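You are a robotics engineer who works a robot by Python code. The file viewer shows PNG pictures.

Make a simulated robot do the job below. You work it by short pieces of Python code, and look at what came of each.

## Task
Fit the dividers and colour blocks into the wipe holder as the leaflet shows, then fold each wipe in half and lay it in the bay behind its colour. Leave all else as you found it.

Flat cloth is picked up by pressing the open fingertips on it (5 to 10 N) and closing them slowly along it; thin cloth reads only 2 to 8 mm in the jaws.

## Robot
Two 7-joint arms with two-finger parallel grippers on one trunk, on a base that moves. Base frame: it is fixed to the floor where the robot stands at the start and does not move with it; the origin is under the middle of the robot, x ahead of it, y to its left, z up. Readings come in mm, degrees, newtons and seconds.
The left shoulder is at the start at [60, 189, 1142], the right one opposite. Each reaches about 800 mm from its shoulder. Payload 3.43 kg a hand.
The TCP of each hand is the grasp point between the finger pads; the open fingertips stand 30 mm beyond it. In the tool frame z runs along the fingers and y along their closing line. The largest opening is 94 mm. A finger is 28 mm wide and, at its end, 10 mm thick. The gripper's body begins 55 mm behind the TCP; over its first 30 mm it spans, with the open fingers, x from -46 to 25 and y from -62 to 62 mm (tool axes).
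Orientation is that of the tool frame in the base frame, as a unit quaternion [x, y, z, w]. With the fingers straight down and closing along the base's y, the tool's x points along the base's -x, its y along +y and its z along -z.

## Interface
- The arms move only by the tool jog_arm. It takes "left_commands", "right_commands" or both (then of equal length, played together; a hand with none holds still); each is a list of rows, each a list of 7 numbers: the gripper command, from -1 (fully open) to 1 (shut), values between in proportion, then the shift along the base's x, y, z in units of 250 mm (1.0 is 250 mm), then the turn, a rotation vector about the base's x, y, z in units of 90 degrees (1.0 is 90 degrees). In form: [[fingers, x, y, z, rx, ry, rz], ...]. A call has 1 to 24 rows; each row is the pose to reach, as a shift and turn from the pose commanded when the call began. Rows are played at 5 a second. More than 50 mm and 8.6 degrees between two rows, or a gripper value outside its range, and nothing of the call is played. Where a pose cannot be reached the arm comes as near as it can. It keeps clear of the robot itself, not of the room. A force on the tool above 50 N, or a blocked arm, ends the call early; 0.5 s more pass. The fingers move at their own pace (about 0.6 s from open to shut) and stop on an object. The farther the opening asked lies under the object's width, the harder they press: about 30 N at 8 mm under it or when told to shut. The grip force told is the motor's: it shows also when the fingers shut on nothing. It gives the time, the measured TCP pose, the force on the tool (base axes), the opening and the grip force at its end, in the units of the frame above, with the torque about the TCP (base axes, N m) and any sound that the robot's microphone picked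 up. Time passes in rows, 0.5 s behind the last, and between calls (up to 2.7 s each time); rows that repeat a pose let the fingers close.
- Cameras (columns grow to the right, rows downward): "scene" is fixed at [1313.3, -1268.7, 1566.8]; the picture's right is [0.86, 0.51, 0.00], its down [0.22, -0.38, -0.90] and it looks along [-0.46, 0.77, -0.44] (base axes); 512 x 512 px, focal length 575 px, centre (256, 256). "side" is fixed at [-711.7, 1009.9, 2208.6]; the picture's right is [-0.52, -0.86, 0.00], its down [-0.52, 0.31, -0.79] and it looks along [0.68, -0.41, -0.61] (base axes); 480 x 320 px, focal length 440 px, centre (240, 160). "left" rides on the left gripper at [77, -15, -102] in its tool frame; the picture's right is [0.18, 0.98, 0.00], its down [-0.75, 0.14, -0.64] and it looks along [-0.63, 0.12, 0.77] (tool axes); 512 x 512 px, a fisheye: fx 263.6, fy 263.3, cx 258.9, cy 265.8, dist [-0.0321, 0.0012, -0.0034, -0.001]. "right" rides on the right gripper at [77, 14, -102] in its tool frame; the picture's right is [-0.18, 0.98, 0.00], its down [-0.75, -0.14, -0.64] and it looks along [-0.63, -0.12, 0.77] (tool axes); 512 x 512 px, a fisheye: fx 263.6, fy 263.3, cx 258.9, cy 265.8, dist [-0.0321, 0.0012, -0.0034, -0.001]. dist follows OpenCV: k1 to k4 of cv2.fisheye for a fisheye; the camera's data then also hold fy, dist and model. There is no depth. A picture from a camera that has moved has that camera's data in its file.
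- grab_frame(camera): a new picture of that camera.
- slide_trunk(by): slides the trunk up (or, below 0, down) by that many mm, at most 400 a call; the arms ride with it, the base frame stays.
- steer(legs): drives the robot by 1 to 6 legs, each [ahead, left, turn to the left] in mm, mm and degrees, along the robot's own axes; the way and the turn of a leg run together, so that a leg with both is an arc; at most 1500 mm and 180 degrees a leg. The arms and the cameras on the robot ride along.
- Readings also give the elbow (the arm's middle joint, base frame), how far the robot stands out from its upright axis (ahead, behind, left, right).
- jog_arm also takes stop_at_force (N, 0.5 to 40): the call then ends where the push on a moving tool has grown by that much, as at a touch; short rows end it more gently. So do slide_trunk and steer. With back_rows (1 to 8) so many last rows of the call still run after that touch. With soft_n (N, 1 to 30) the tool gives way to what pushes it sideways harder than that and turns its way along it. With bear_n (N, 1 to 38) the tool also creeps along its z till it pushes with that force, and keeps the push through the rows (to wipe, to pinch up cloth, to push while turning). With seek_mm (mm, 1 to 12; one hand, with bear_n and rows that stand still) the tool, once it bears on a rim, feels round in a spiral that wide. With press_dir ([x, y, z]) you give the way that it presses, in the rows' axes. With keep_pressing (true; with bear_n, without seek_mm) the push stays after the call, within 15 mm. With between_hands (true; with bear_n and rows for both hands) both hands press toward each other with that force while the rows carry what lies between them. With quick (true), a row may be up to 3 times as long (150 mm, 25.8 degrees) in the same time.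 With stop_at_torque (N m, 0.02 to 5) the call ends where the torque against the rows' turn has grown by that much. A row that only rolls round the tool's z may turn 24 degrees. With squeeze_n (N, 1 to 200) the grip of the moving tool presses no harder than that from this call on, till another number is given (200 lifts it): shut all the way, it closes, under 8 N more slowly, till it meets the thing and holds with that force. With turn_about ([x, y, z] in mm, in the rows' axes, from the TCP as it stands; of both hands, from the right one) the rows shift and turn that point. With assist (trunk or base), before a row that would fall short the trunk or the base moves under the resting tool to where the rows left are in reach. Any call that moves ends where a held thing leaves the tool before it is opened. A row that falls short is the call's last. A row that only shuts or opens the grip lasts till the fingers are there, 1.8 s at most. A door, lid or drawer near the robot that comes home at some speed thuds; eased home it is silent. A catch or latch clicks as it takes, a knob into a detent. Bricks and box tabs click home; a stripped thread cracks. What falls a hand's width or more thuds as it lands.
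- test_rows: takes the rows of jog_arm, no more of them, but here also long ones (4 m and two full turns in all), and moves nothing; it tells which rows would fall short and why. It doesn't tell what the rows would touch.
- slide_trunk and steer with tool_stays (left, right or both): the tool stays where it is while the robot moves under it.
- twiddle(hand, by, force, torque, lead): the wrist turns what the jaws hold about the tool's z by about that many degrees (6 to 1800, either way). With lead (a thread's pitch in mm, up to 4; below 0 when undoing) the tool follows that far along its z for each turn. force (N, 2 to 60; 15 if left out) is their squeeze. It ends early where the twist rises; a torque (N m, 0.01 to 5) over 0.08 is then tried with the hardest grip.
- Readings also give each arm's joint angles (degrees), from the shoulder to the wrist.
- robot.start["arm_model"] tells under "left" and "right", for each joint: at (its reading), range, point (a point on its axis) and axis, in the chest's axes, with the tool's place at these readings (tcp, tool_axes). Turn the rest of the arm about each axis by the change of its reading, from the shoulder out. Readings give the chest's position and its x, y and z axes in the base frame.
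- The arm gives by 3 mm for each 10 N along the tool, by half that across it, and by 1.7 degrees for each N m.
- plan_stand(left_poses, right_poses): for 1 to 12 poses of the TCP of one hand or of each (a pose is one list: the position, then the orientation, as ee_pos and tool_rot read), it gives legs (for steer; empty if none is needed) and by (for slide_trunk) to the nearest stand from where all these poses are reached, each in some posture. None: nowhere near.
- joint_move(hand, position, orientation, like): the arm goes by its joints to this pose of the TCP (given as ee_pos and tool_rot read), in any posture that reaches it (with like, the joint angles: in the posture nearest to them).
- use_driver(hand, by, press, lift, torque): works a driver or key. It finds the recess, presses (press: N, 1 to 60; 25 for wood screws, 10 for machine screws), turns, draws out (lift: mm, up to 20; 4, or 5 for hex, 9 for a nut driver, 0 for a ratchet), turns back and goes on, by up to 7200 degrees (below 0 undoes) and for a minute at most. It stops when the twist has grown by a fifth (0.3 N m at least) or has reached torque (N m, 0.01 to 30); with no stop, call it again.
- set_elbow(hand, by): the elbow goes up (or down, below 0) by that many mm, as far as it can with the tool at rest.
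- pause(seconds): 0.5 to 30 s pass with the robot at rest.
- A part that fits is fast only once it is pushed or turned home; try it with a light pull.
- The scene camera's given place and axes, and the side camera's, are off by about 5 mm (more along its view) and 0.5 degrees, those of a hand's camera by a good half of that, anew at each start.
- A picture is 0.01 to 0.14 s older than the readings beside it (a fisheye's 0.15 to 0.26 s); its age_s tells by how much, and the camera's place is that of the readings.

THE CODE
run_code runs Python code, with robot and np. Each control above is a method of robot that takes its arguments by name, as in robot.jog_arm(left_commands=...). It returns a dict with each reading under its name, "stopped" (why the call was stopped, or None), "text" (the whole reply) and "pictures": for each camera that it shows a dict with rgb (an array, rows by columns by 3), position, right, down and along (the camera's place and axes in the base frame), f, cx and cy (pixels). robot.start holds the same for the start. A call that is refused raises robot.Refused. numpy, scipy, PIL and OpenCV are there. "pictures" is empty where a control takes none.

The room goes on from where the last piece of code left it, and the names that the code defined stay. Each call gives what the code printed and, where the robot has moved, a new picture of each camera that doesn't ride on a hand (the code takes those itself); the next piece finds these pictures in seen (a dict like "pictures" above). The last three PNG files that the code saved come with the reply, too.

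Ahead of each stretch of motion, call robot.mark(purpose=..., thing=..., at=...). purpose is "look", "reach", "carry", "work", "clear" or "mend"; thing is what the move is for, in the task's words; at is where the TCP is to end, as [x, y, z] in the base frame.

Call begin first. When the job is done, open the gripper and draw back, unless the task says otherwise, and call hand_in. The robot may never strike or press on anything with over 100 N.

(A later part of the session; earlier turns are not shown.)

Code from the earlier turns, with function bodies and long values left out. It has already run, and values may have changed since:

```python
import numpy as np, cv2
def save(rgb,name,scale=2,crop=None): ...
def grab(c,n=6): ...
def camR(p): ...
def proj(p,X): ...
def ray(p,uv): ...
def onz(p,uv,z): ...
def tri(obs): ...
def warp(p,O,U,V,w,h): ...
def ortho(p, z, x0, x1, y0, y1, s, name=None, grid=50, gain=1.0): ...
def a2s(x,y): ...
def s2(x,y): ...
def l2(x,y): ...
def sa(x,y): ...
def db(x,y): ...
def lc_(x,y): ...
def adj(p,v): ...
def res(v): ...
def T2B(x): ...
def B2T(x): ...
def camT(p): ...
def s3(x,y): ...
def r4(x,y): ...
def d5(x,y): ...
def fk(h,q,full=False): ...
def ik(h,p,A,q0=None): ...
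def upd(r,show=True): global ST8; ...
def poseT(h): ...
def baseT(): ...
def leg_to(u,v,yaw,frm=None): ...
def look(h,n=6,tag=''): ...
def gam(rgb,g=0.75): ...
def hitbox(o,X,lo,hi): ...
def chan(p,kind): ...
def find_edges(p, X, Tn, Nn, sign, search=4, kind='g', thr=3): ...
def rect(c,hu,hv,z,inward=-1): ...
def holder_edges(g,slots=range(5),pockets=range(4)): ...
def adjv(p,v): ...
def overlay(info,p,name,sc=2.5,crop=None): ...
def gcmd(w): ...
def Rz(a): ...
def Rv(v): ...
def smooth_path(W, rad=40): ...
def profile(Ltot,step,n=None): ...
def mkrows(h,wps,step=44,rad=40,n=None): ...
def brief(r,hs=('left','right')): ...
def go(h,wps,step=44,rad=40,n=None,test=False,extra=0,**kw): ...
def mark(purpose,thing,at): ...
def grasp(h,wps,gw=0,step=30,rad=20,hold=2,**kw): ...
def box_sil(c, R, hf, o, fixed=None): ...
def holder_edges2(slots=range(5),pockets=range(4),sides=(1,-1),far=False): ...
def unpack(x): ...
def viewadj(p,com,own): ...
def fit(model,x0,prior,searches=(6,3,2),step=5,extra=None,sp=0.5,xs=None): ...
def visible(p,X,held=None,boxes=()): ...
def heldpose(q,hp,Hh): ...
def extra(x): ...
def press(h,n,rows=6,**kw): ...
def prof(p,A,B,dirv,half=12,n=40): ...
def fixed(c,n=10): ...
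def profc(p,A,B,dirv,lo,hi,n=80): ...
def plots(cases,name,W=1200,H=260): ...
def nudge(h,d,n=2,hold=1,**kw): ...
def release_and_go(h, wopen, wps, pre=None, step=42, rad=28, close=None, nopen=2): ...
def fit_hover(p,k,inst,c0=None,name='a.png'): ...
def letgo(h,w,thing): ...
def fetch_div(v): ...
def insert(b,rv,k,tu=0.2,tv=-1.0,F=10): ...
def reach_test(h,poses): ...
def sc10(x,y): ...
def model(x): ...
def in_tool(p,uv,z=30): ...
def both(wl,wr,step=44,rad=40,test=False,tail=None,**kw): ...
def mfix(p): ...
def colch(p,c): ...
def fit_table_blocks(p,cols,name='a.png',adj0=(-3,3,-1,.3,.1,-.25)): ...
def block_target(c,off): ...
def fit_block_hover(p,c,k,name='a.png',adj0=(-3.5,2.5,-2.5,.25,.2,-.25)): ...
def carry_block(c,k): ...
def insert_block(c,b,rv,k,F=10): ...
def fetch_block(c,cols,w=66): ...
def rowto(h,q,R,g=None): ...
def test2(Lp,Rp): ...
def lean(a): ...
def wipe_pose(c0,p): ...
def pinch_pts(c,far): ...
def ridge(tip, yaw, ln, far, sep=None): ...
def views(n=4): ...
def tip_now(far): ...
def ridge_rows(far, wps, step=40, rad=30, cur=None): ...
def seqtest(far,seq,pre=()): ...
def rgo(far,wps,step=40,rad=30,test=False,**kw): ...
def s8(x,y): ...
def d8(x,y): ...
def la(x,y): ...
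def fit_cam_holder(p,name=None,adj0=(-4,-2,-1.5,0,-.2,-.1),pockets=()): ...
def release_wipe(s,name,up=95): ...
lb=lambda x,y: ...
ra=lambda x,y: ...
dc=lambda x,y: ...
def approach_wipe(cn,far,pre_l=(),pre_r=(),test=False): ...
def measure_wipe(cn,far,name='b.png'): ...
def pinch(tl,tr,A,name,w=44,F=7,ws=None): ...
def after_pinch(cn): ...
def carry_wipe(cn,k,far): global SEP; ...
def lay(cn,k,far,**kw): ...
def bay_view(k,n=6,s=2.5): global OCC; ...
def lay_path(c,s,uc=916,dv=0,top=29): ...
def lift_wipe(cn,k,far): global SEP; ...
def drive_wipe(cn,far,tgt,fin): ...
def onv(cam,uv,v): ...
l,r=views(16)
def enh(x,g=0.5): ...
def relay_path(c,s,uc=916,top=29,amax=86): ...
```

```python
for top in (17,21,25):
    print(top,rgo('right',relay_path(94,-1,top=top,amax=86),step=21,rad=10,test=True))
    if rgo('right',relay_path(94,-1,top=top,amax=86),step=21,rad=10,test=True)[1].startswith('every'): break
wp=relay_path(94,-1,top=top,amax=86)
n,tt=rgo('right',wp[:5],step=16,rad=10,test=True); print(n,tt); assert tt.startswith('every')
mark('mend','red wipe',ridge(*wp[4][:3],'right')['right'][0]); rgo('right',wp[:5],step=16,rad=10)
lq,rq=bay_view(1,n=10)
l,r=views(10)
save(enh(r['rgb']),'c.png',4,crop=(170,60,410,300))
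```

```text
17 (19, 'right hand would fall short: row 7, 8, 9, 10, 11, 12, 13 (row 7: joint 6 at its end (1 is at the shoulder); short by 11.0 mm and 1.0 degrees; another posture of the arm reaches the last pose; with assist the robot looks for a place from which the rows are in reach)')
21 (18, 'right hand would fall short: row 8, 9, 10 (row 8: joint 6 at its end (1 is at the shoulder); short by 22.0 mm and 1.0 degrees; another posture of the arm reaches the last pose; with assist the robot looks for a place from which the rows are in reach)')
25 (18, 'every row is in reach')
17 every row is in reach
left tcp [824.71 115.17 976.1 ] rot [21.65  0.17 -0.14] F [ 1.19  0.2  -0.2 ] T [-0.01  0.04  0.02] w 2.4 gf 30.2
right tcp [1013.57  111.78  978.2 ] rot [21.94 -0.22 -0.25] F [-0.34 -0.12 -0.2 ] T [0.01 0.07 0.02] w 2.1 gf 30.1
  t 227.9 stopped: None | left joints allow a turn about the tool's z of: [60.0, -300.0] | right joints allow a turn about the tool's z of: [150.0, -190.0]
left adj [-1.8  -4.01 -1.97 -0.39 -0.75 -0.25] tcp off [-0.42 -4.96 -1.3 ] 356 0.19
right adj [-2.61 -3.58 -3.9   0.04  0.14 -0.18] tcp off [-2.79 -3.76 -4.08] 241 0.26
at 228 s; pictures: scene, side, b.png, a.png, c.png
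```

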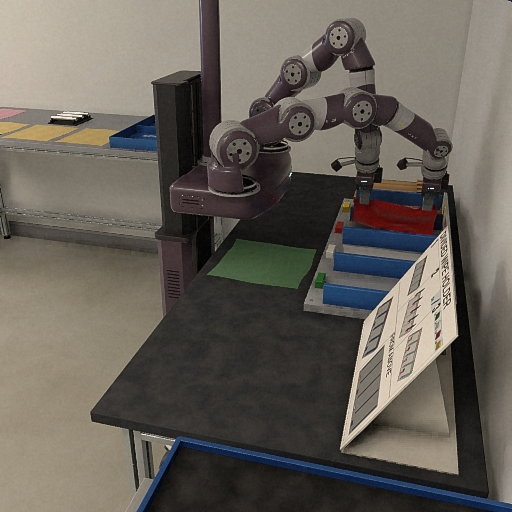

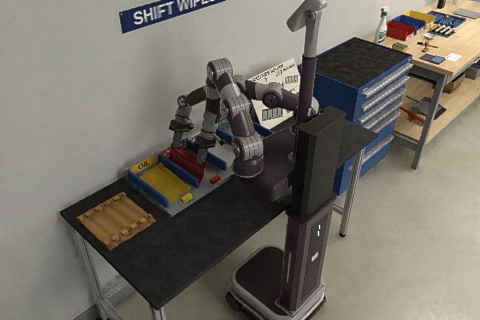

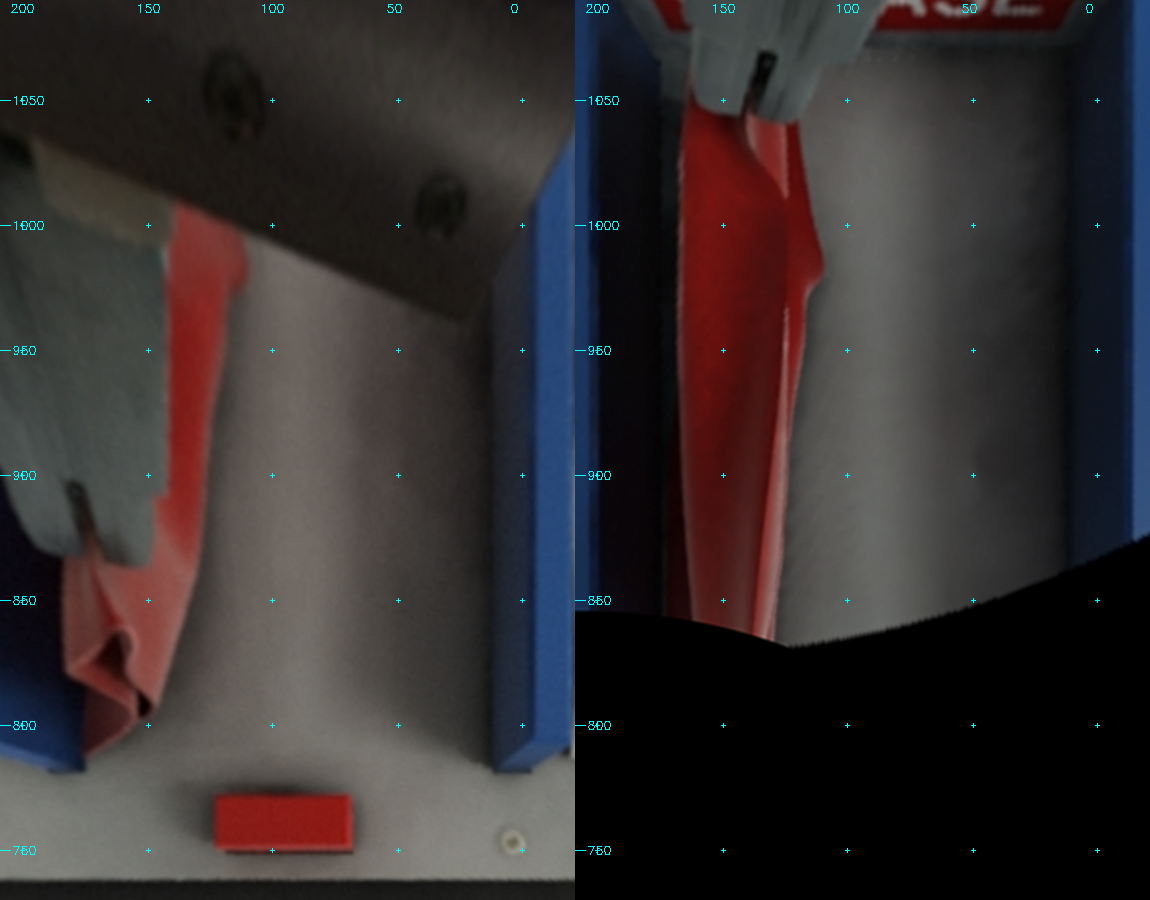

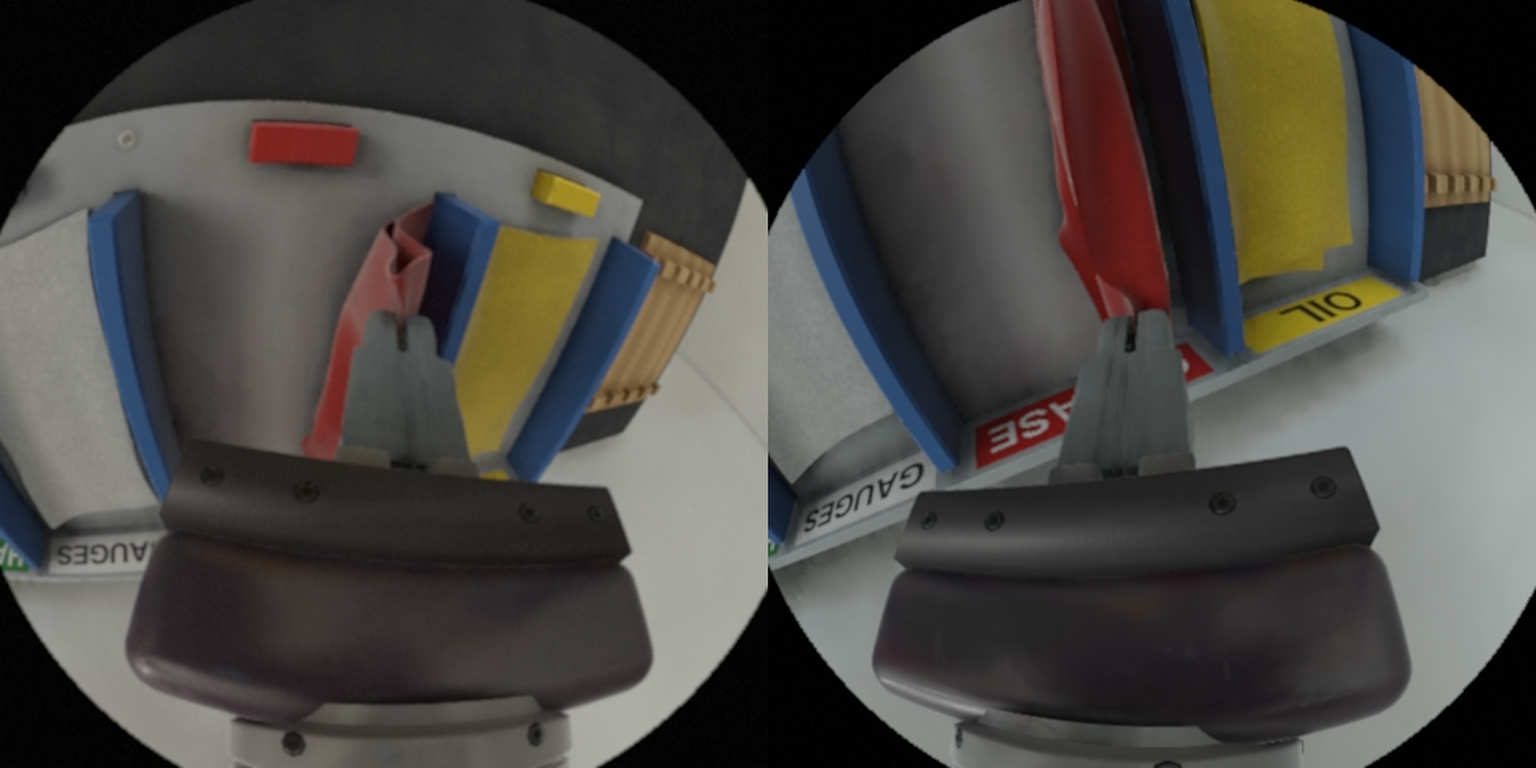

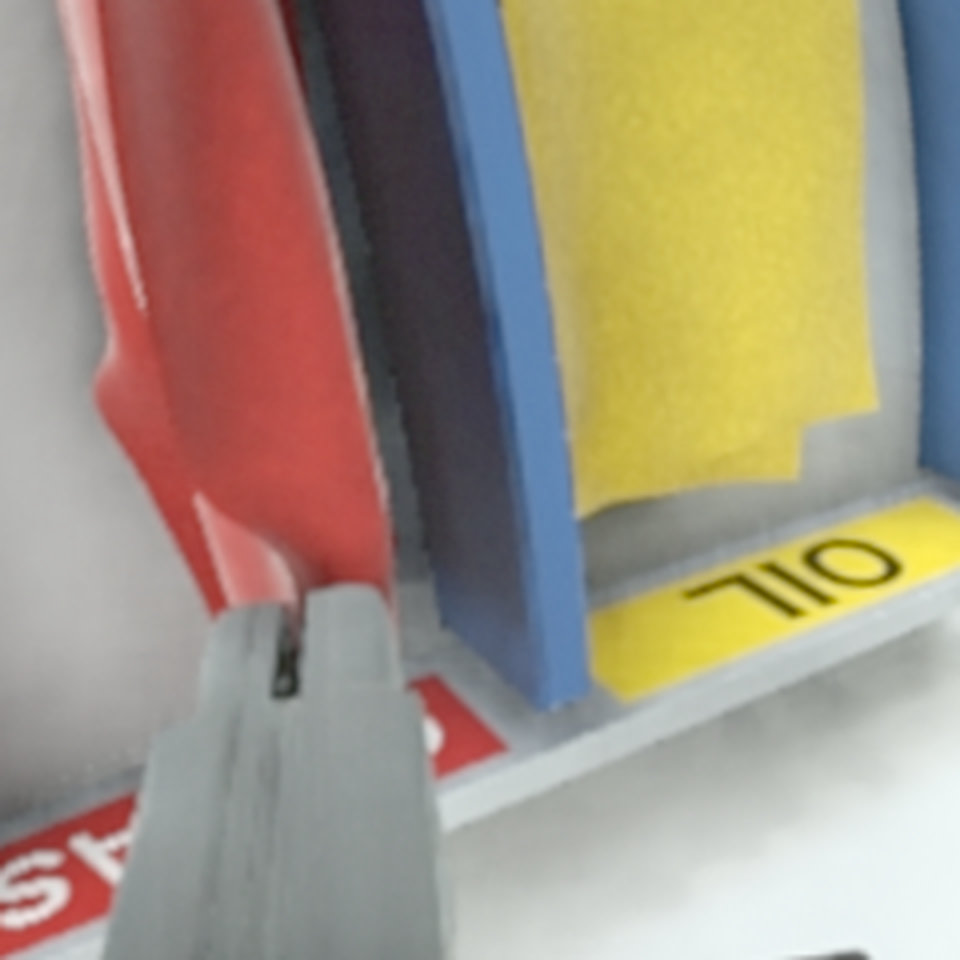

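```python
s=-1
wp=[(np.array([915,98,949.]),0,s*19,0),(np.array([916,72,928.]),0,s*17,0)]
n,tt=rgo('right',wp,step=14,rad=10,test=True); print(n,tt); assert tt.startswith('every')
mark('mend','red wipe',ridge(*wp[-1][:3],'right')['right'][0]); rgo('right',wp,step=14,rad=10)
lq,rq=bay_view(1,n=10)
l,r=views(10)
save(enh(r['rgb']),'c.png',4,crop=(170,60,410,300))
```

```text
6 every row is in reach
left tcp [826.07  66.15 958.  ] rot [17.17 -0.06 -0.12] F [ 0.73  0.01 -0.1 ] T [0.02 0.04 0.01] w 2.4 gf 30.2
right tcp [1014.44   64.03  959.7 ] rot [17.05 -0.04  0.23] F [-0.37 -0.21  0.  ] T [0.05 0.03 0.  ] w 2.1 gf 29.7
  t 229.8 stopped: None | left joints allow a turn about the tool's z of: [50.0, -300.0] | right joints allow a turn about the tool's z of: [150.0, -180.0]
left adj [-2.35 -3.91 -2.23 -0.29 -0.74 -0.27] tcp off [-0.94 -4.76 -1.43] 397 0.14
right adj [-2.23 -2.66 -3.95  0.05  0.32 -0.21] tcp off [-2.76 -2.86 -4.37] 224 0.14
at 230 s; pictures: scene, side, b.png, a.png, c.png
```

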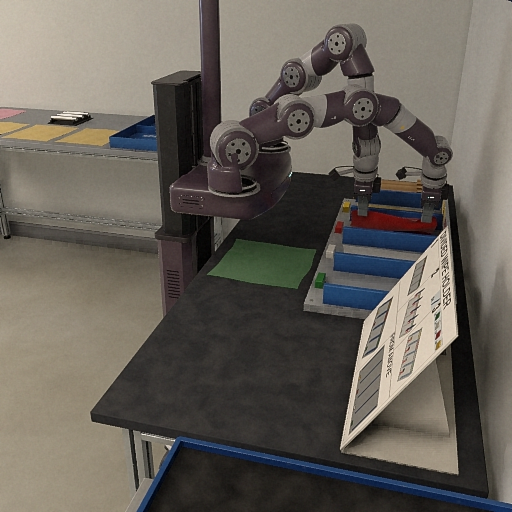

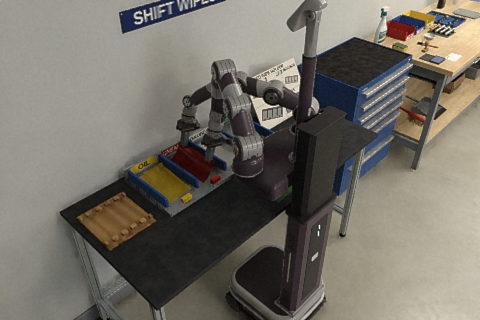

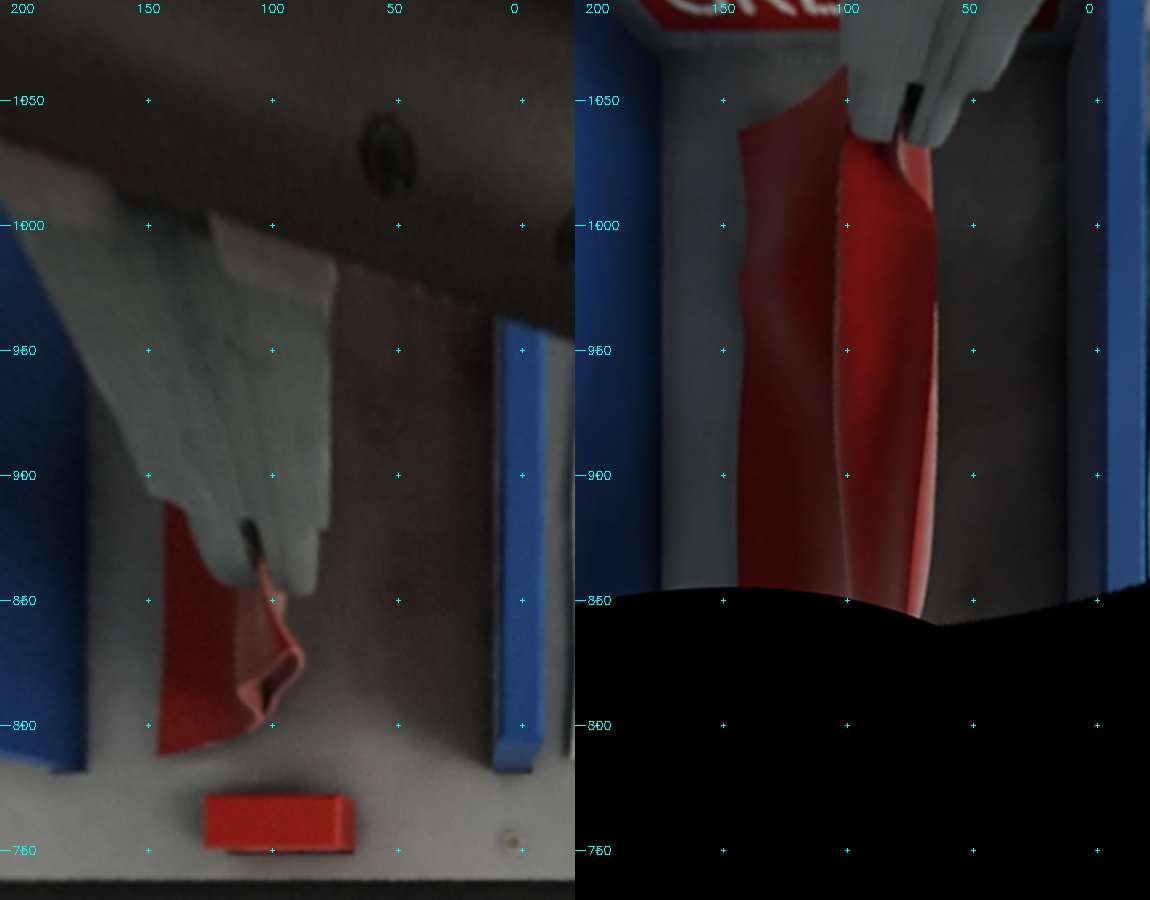

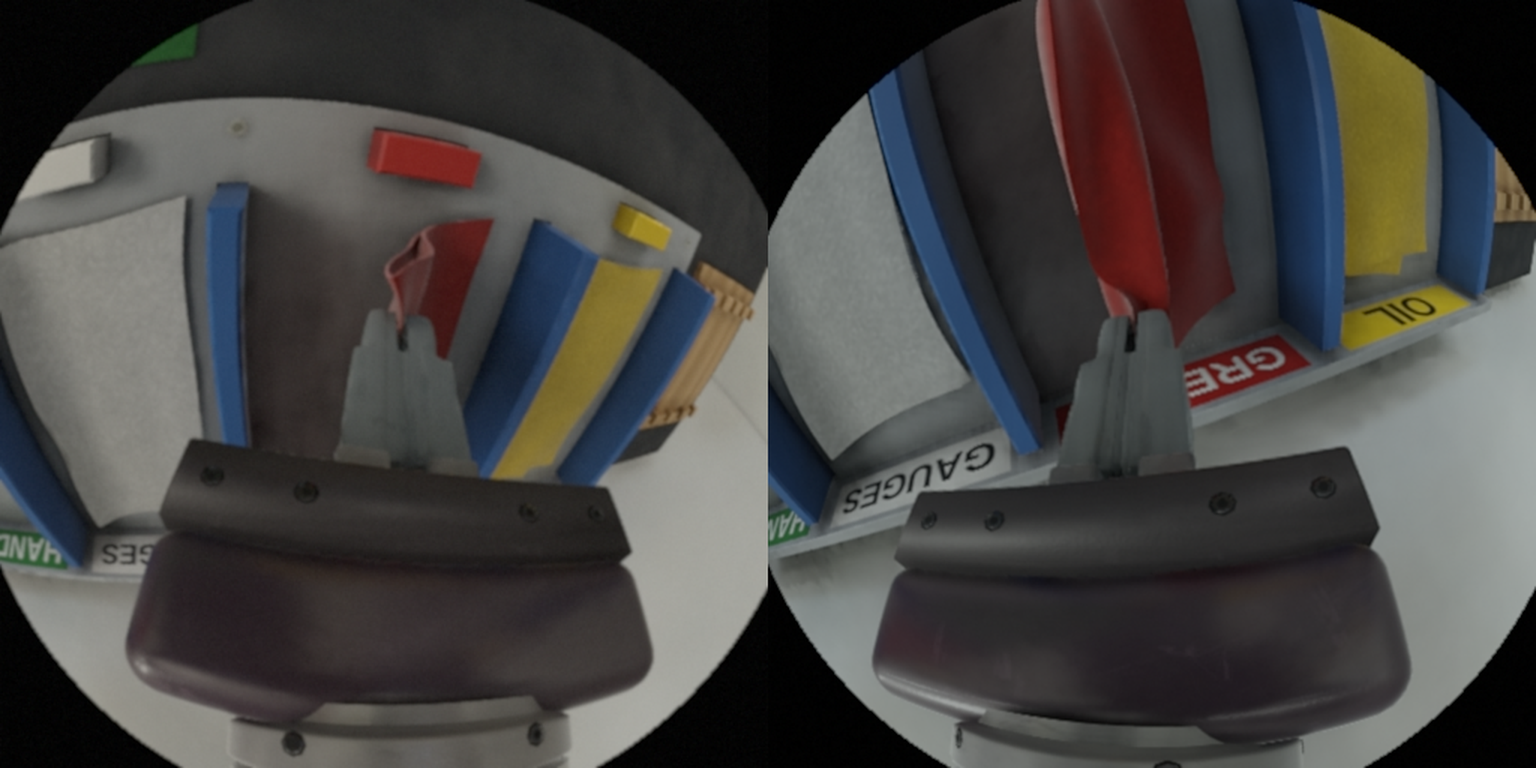

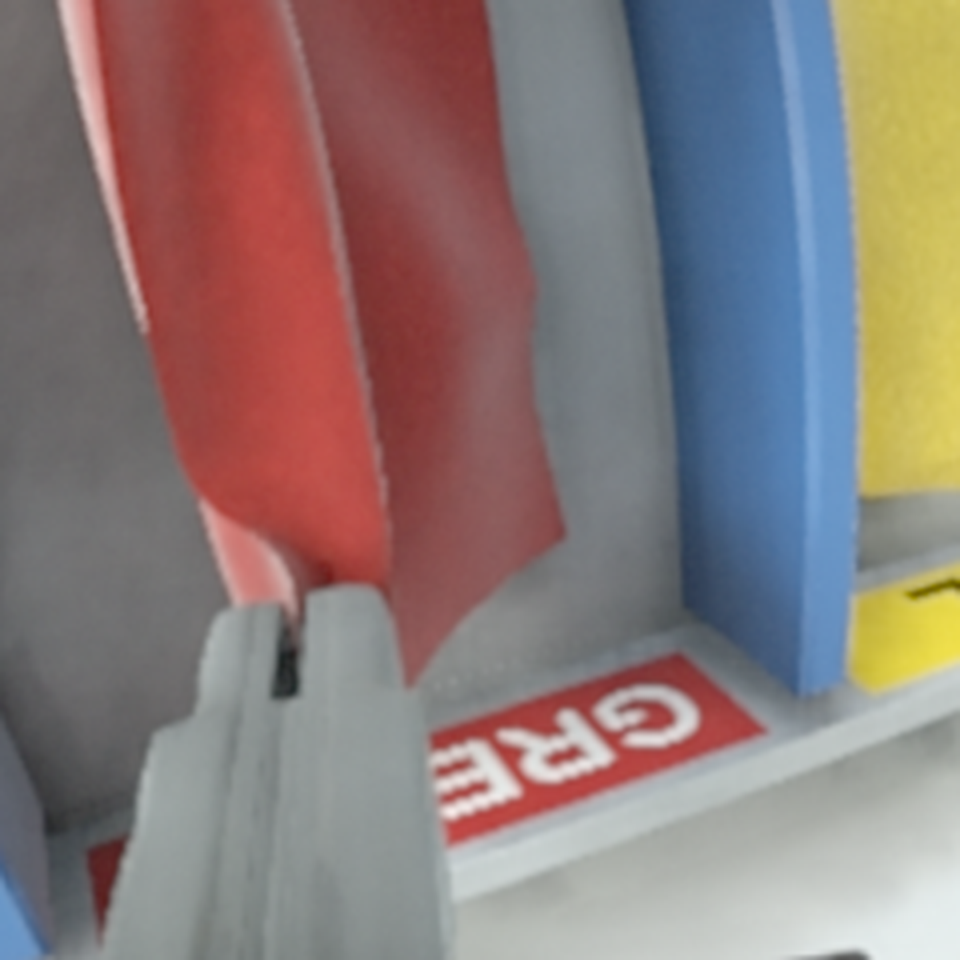

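```python
for ln in (10,13,16):
    wp=[(np.array([916,53,900.]),0,s*(ln+1),0),(np.array([916,45,866.]),0,s*ln,0)]
    n,tt=rgo('right',wp,step=16,rad=14,test=True); print(ln,n,tt)
    if tt.startswith('every'): break
assert tt.startswith('every')
mark('carry','red wipe',ridge(*wp[-1][:3],'right')['right'][0]); rgo('right',wp,step=16,rad=14)
lq,rq=bay_view(1,n=10)
l,r=views(10)
save(enh(r['rgb']),'c.png',4,crop=(170,60,410,300))
```

```text
10 6 every row is in reach
left tcp [824.8   42.89 896.1 ] rot [10.16 -0.18 -0.01] F [1.22 0.29 1.2 ] T [ 0.   -0.02  0.01] w 2.4 gf 30.1
right tcp [1014.49   39.89  899.5 ] rot [ 9.86  0.21 -0.24] F [-1.19 -0.2   1.1 ] T [0.07 0.1  0.01] w 2.1 gf 30.4
  t 231.6 stopped: None | left joints allow a turn about the tool's z of: [70.0, -310.0] | right joints allow a turn about the tool's z of: [150.0, -190.0]
left adj [-2.27 -3.5   1.1  -0.42 -0.6  -0.15] tcp off [-1.17 -4.4   1.68] 228 0.11
right adj [-3.99 -3.05 -3.27  0.02  0.21 -0.09] tcp off [-4.38 -3.14 -3.56] 100 0.16
at 232 s; pictures: scene, side, b.png, a.png, c.png
```

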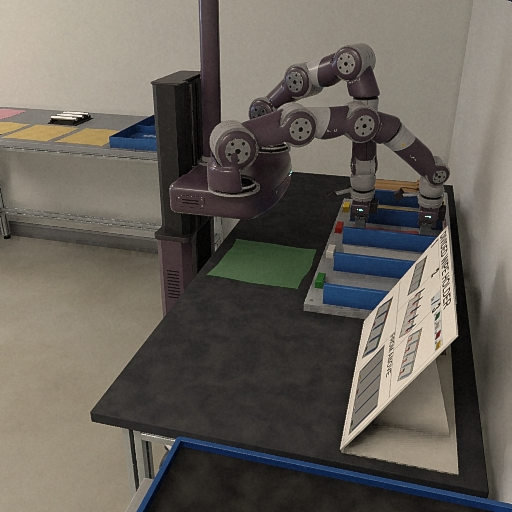

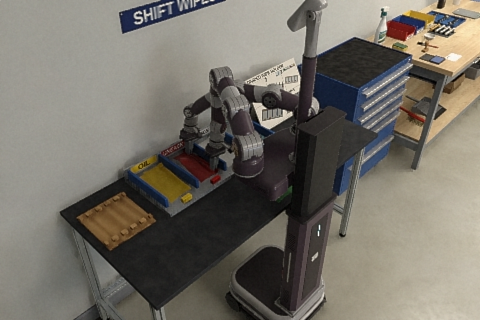

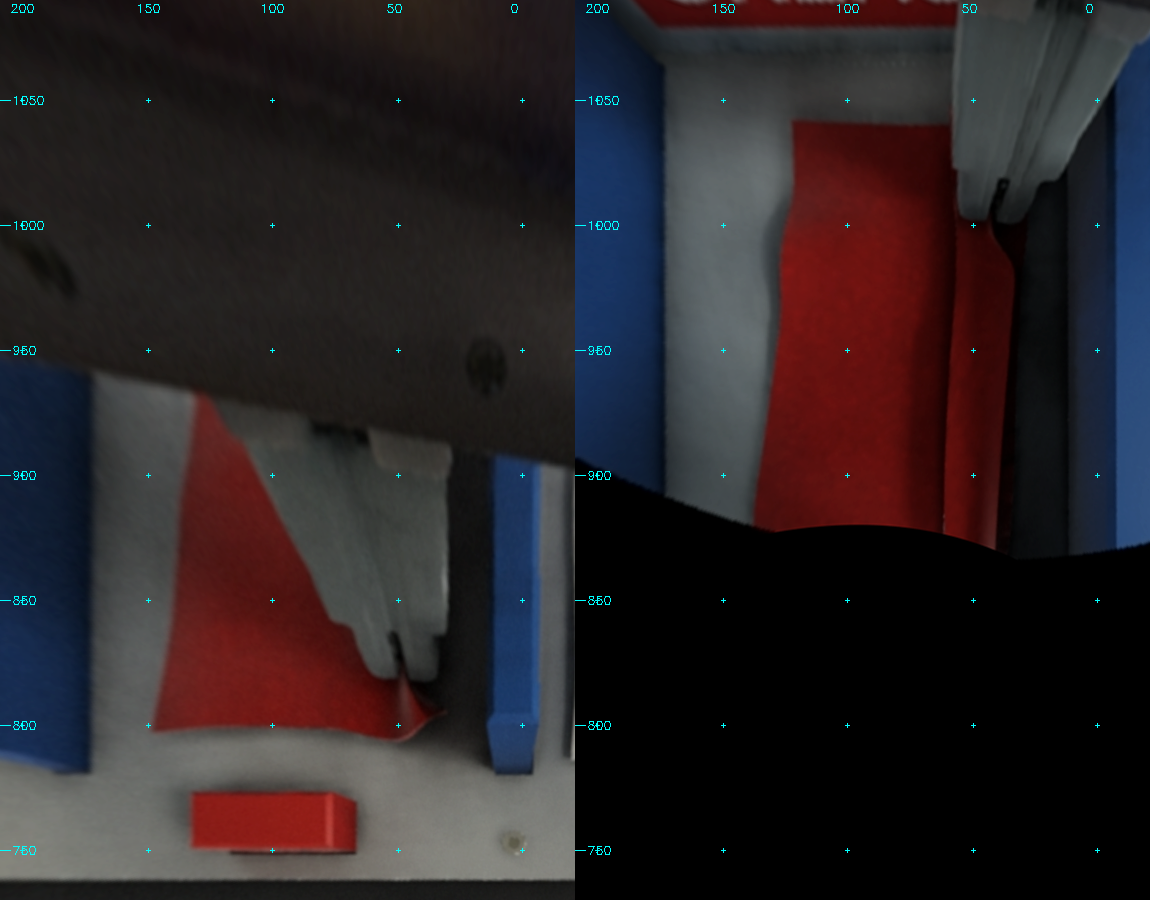

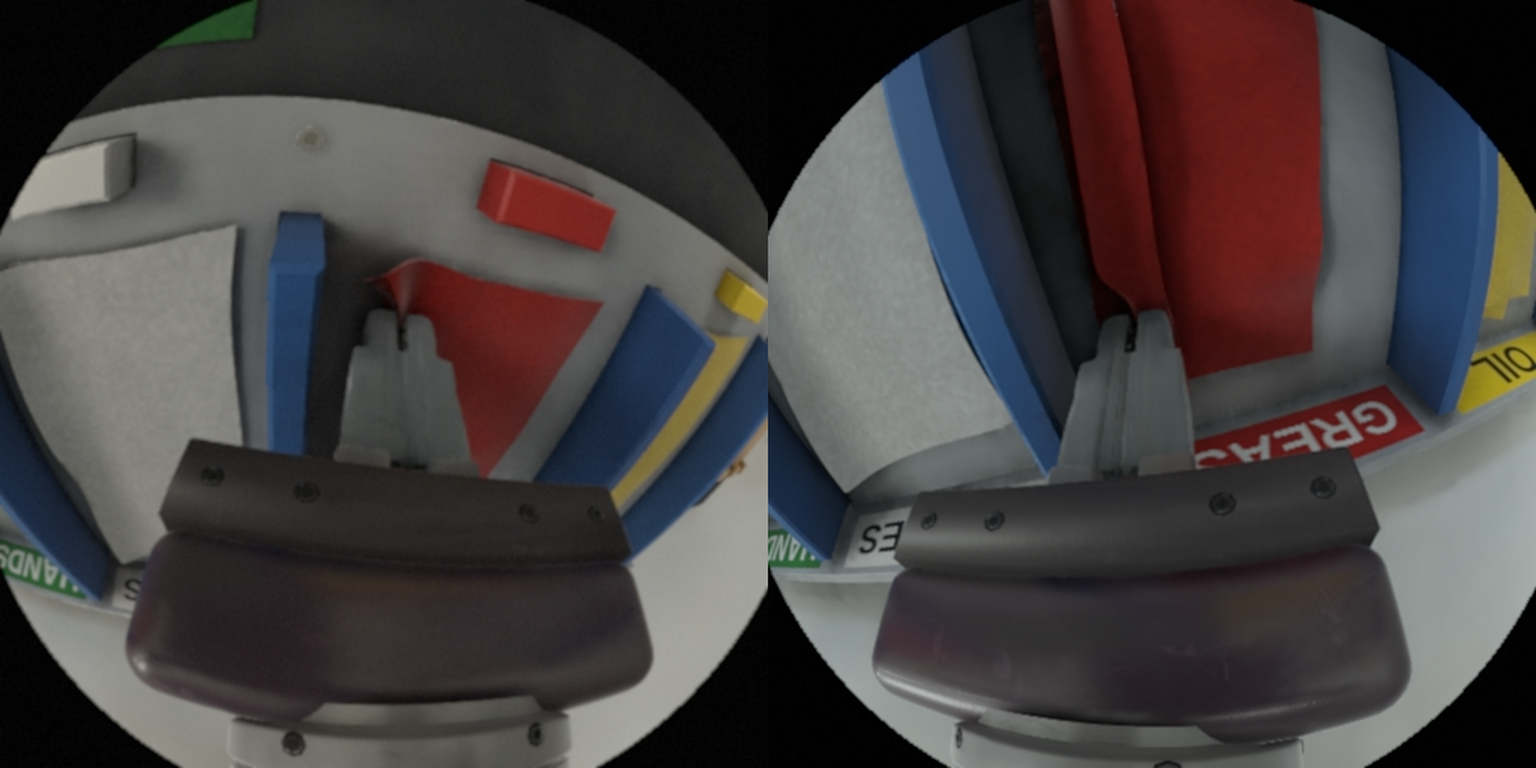

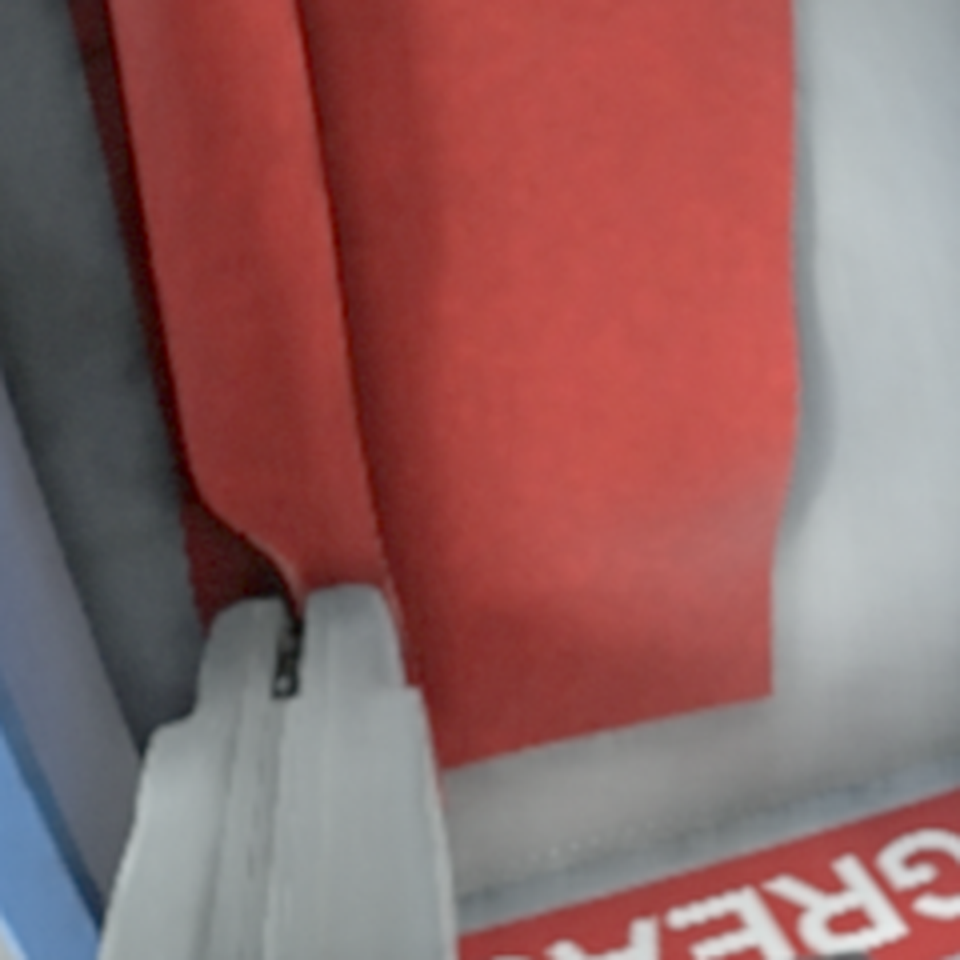

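```python
for ln in (28,32,36,40):
    wp=[(np.array([916,60,897.]),0,s*20,0),(np.array([916,92,925.]),0,s*ln,0),(np.array([916,70,905.]),0,s*ln,0),(np.array([916,55,882.]),0,s*ln,0)]
    print(ln,rgo('right',wp,step=16,rad=10,test=True))
```

```text
28 (12, 'every row is in reach')
32 (13, 'every row is in reach')
36 (15, 'every row is in reach')
40 (16, 'every row is in reach')
at 232 s; pictures: scene, side
```

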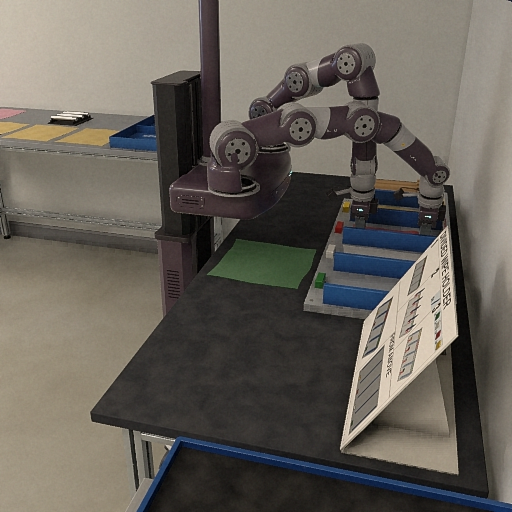

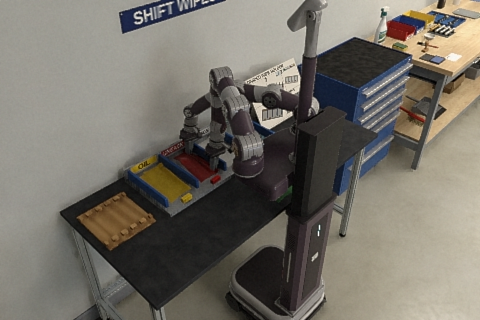

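```python
wp=[(np.array([916,60,897.]),0,s*20,0),(np.array([916,94,927.]),0,s*38,0)]
mark('mend','red wipe',ridge(*wp[-1][:3],'right')['right'][0]); rgo('right',wp,step=18,rad=14)
lq,rq=bay_view(1,n=10)
l,r=views(10)
save(enh(r['rgb']),'c.png',4,crop=(170,60,410,300))
```

```text
left tcp [824.6   79.59 951.7 ] rot [37.42  0.02  0.04] F [ 1.73  0.26 -0.3 ] T [-0.06  0.03  0.04] w 2.4 gf 30.2
right tcp [1013.83   75.68  953.2 ] rot [37.75 -0.15  0.29] F [-0.93 -0.37 -0.1 ] T [0.01 0.05 0.03] w 2.1 gf 30.1
  t 234.1 stopped: None | left joints allow a turn about the tool's z of: [70.0, -280.0] | right joints allow a turn about the tool's z of: [190.0, -160.0]
left adj [-3.14 -5.6  -3.2  -0.53 -0.88 -0.3 ] tcp off [-1.68 -6.66 -2.68] 351 0.16
right adj [-3.   -4.32 -4.07  0.19  0.2  -0.26] tcp off [-3.11 -4.37 -4.19] 223 0.23
at 234 s; pictures: scene, side, b.png, a.png, c.png
```

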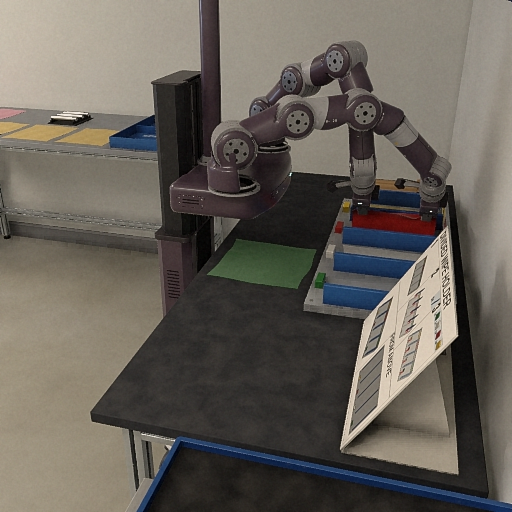

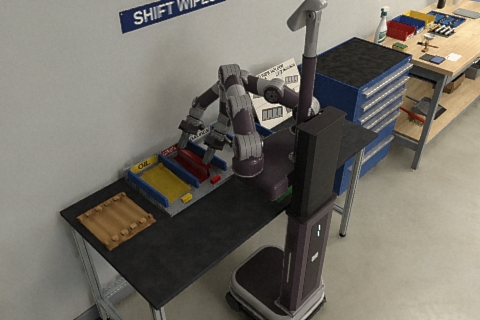

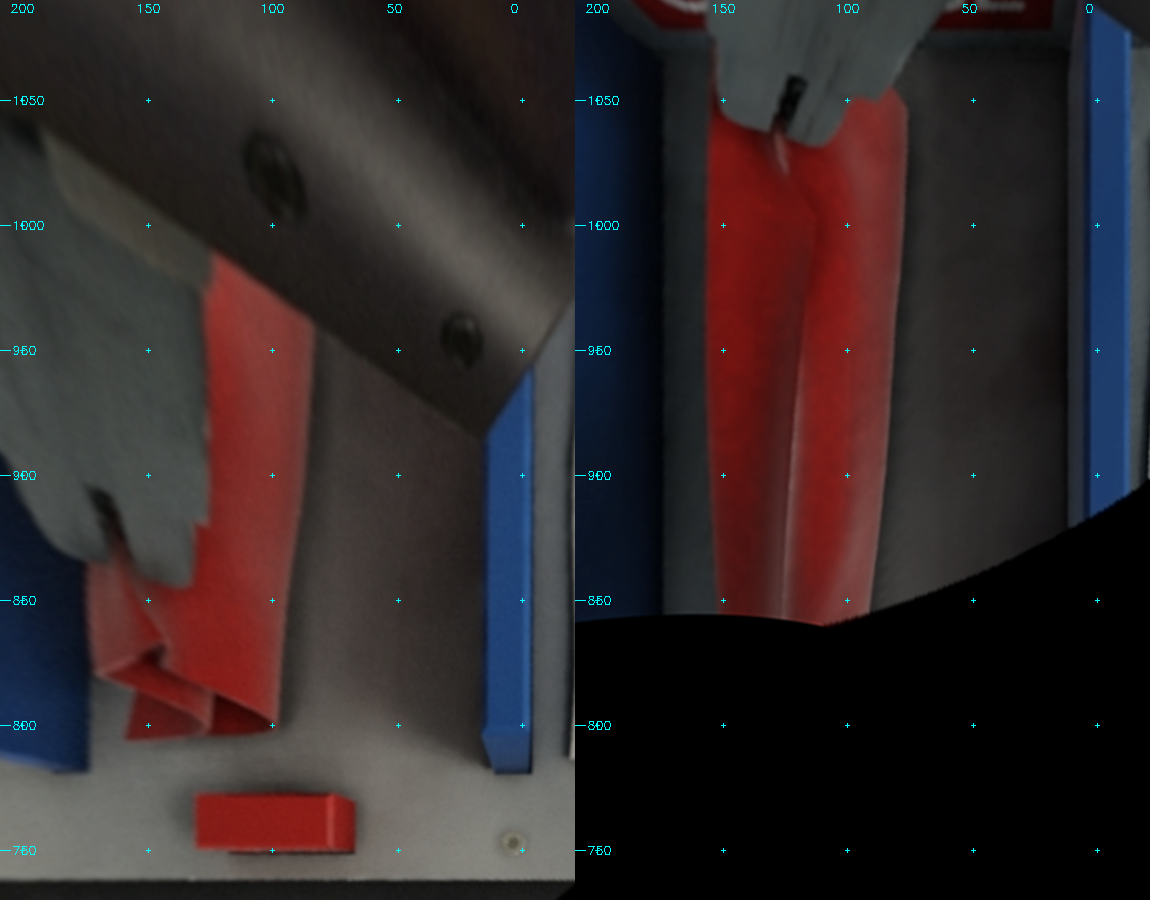

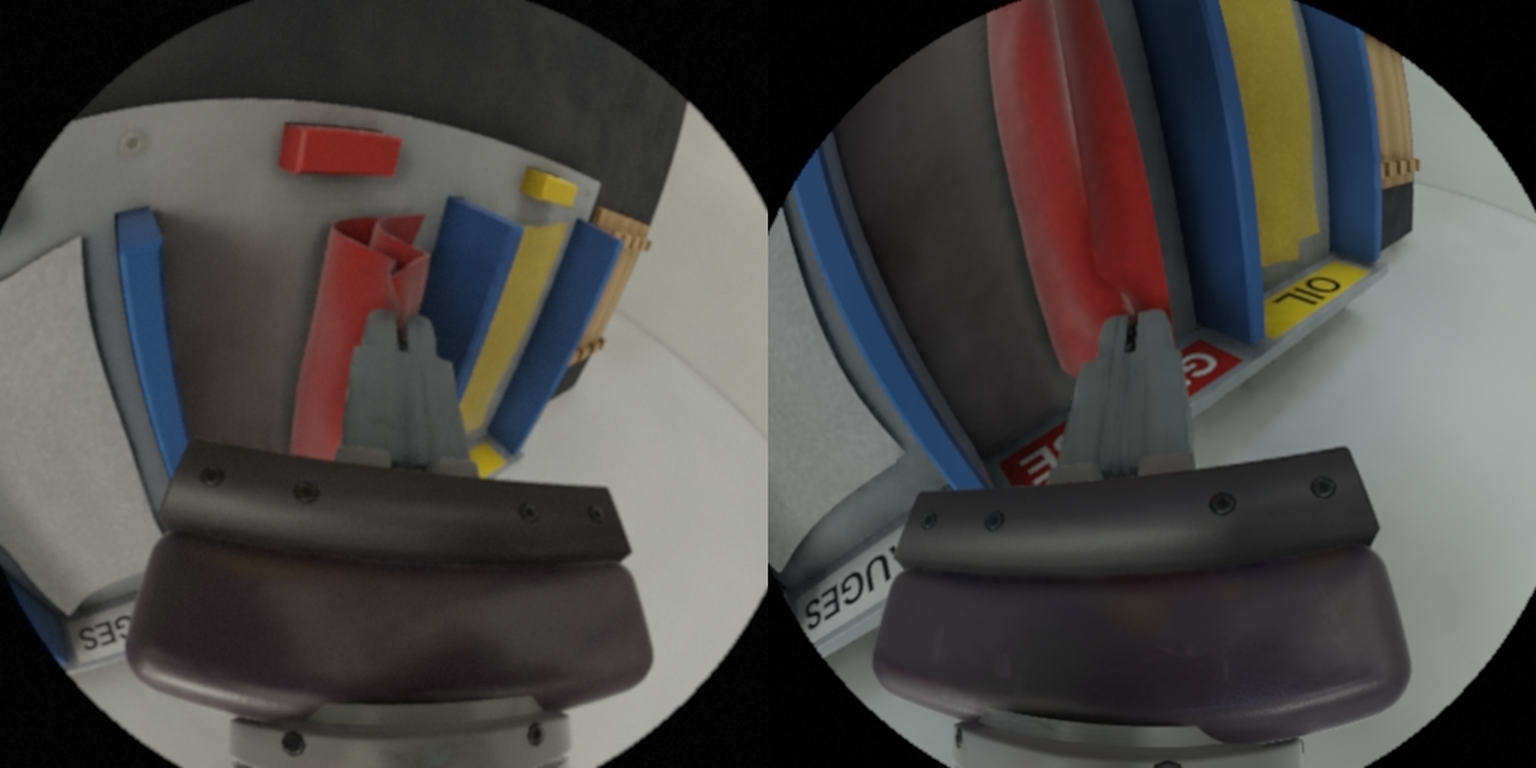

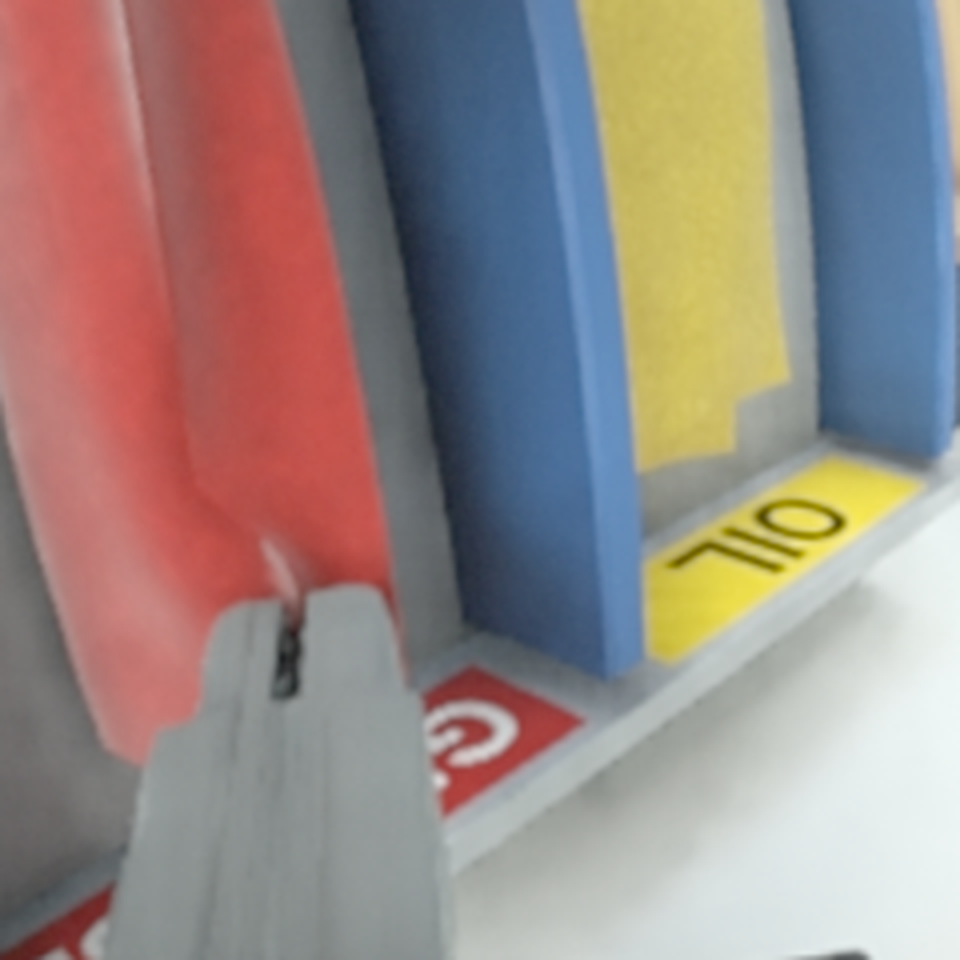

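```python
P=[(145,970,38,-1),(184,978,38,-2),(173,957,38,-2),(126,947,38,-1),(95,932,38,0),(74,909,37,0),(59,884,36,0)]
wp=[(np.array([916+du,v,z*1.]),0,s*ln,0) for v,z,ln,du in P]
n,tt=rgo('right',wp,step=16,rad=10,test=True); print(n,tt); assert tt.startswith('every')
mark('mend','red wipe',ridge(*wp[-1][:3],'right')['right'][0]); rgo('right',wp,step=16,rad=10)
lq,rq=bay_view(1,n=10)
l,r=views(10)
save(enh(r['rgb']),'c.png',4,crop=(170,60,410,300))
```

```text
18 every row is in reach
left tcp [826.11  44.3  909.6 ] rot [36.56 -0.11  0.01] F [ 1.53  0.31 -0.2 ] T [-0.03  0.01  0.02] w 2.4 gf 29.5
right tcp [1015.47   42.01  911.9 ] rot [36.47  0.25 -0.12] F [-1.39 -0.56 -0.1 ] T [0.03 0.   0.  ] w 2.1 gf 29.4
  t 238.5 stopped: None | left joints allow a turn about the tool's z of: [30.0, -280.0] | right joints allow a turn about the tool's z of: [190.0, -80.0]
left adj [-2.96 -3.38 -0.55 -0.35 -0.6  -0.33] tcp off [-1.79 -4.26 -0.17] 391 0.18
right adj [-3.18 -2.83 -3.27  0.3   0.17 -0.2 ] tcp off [-3.32 -2.61 -3.28] 218 0.2
at 238 s; pictures: scene, side, b.png, a.png, c.png
```

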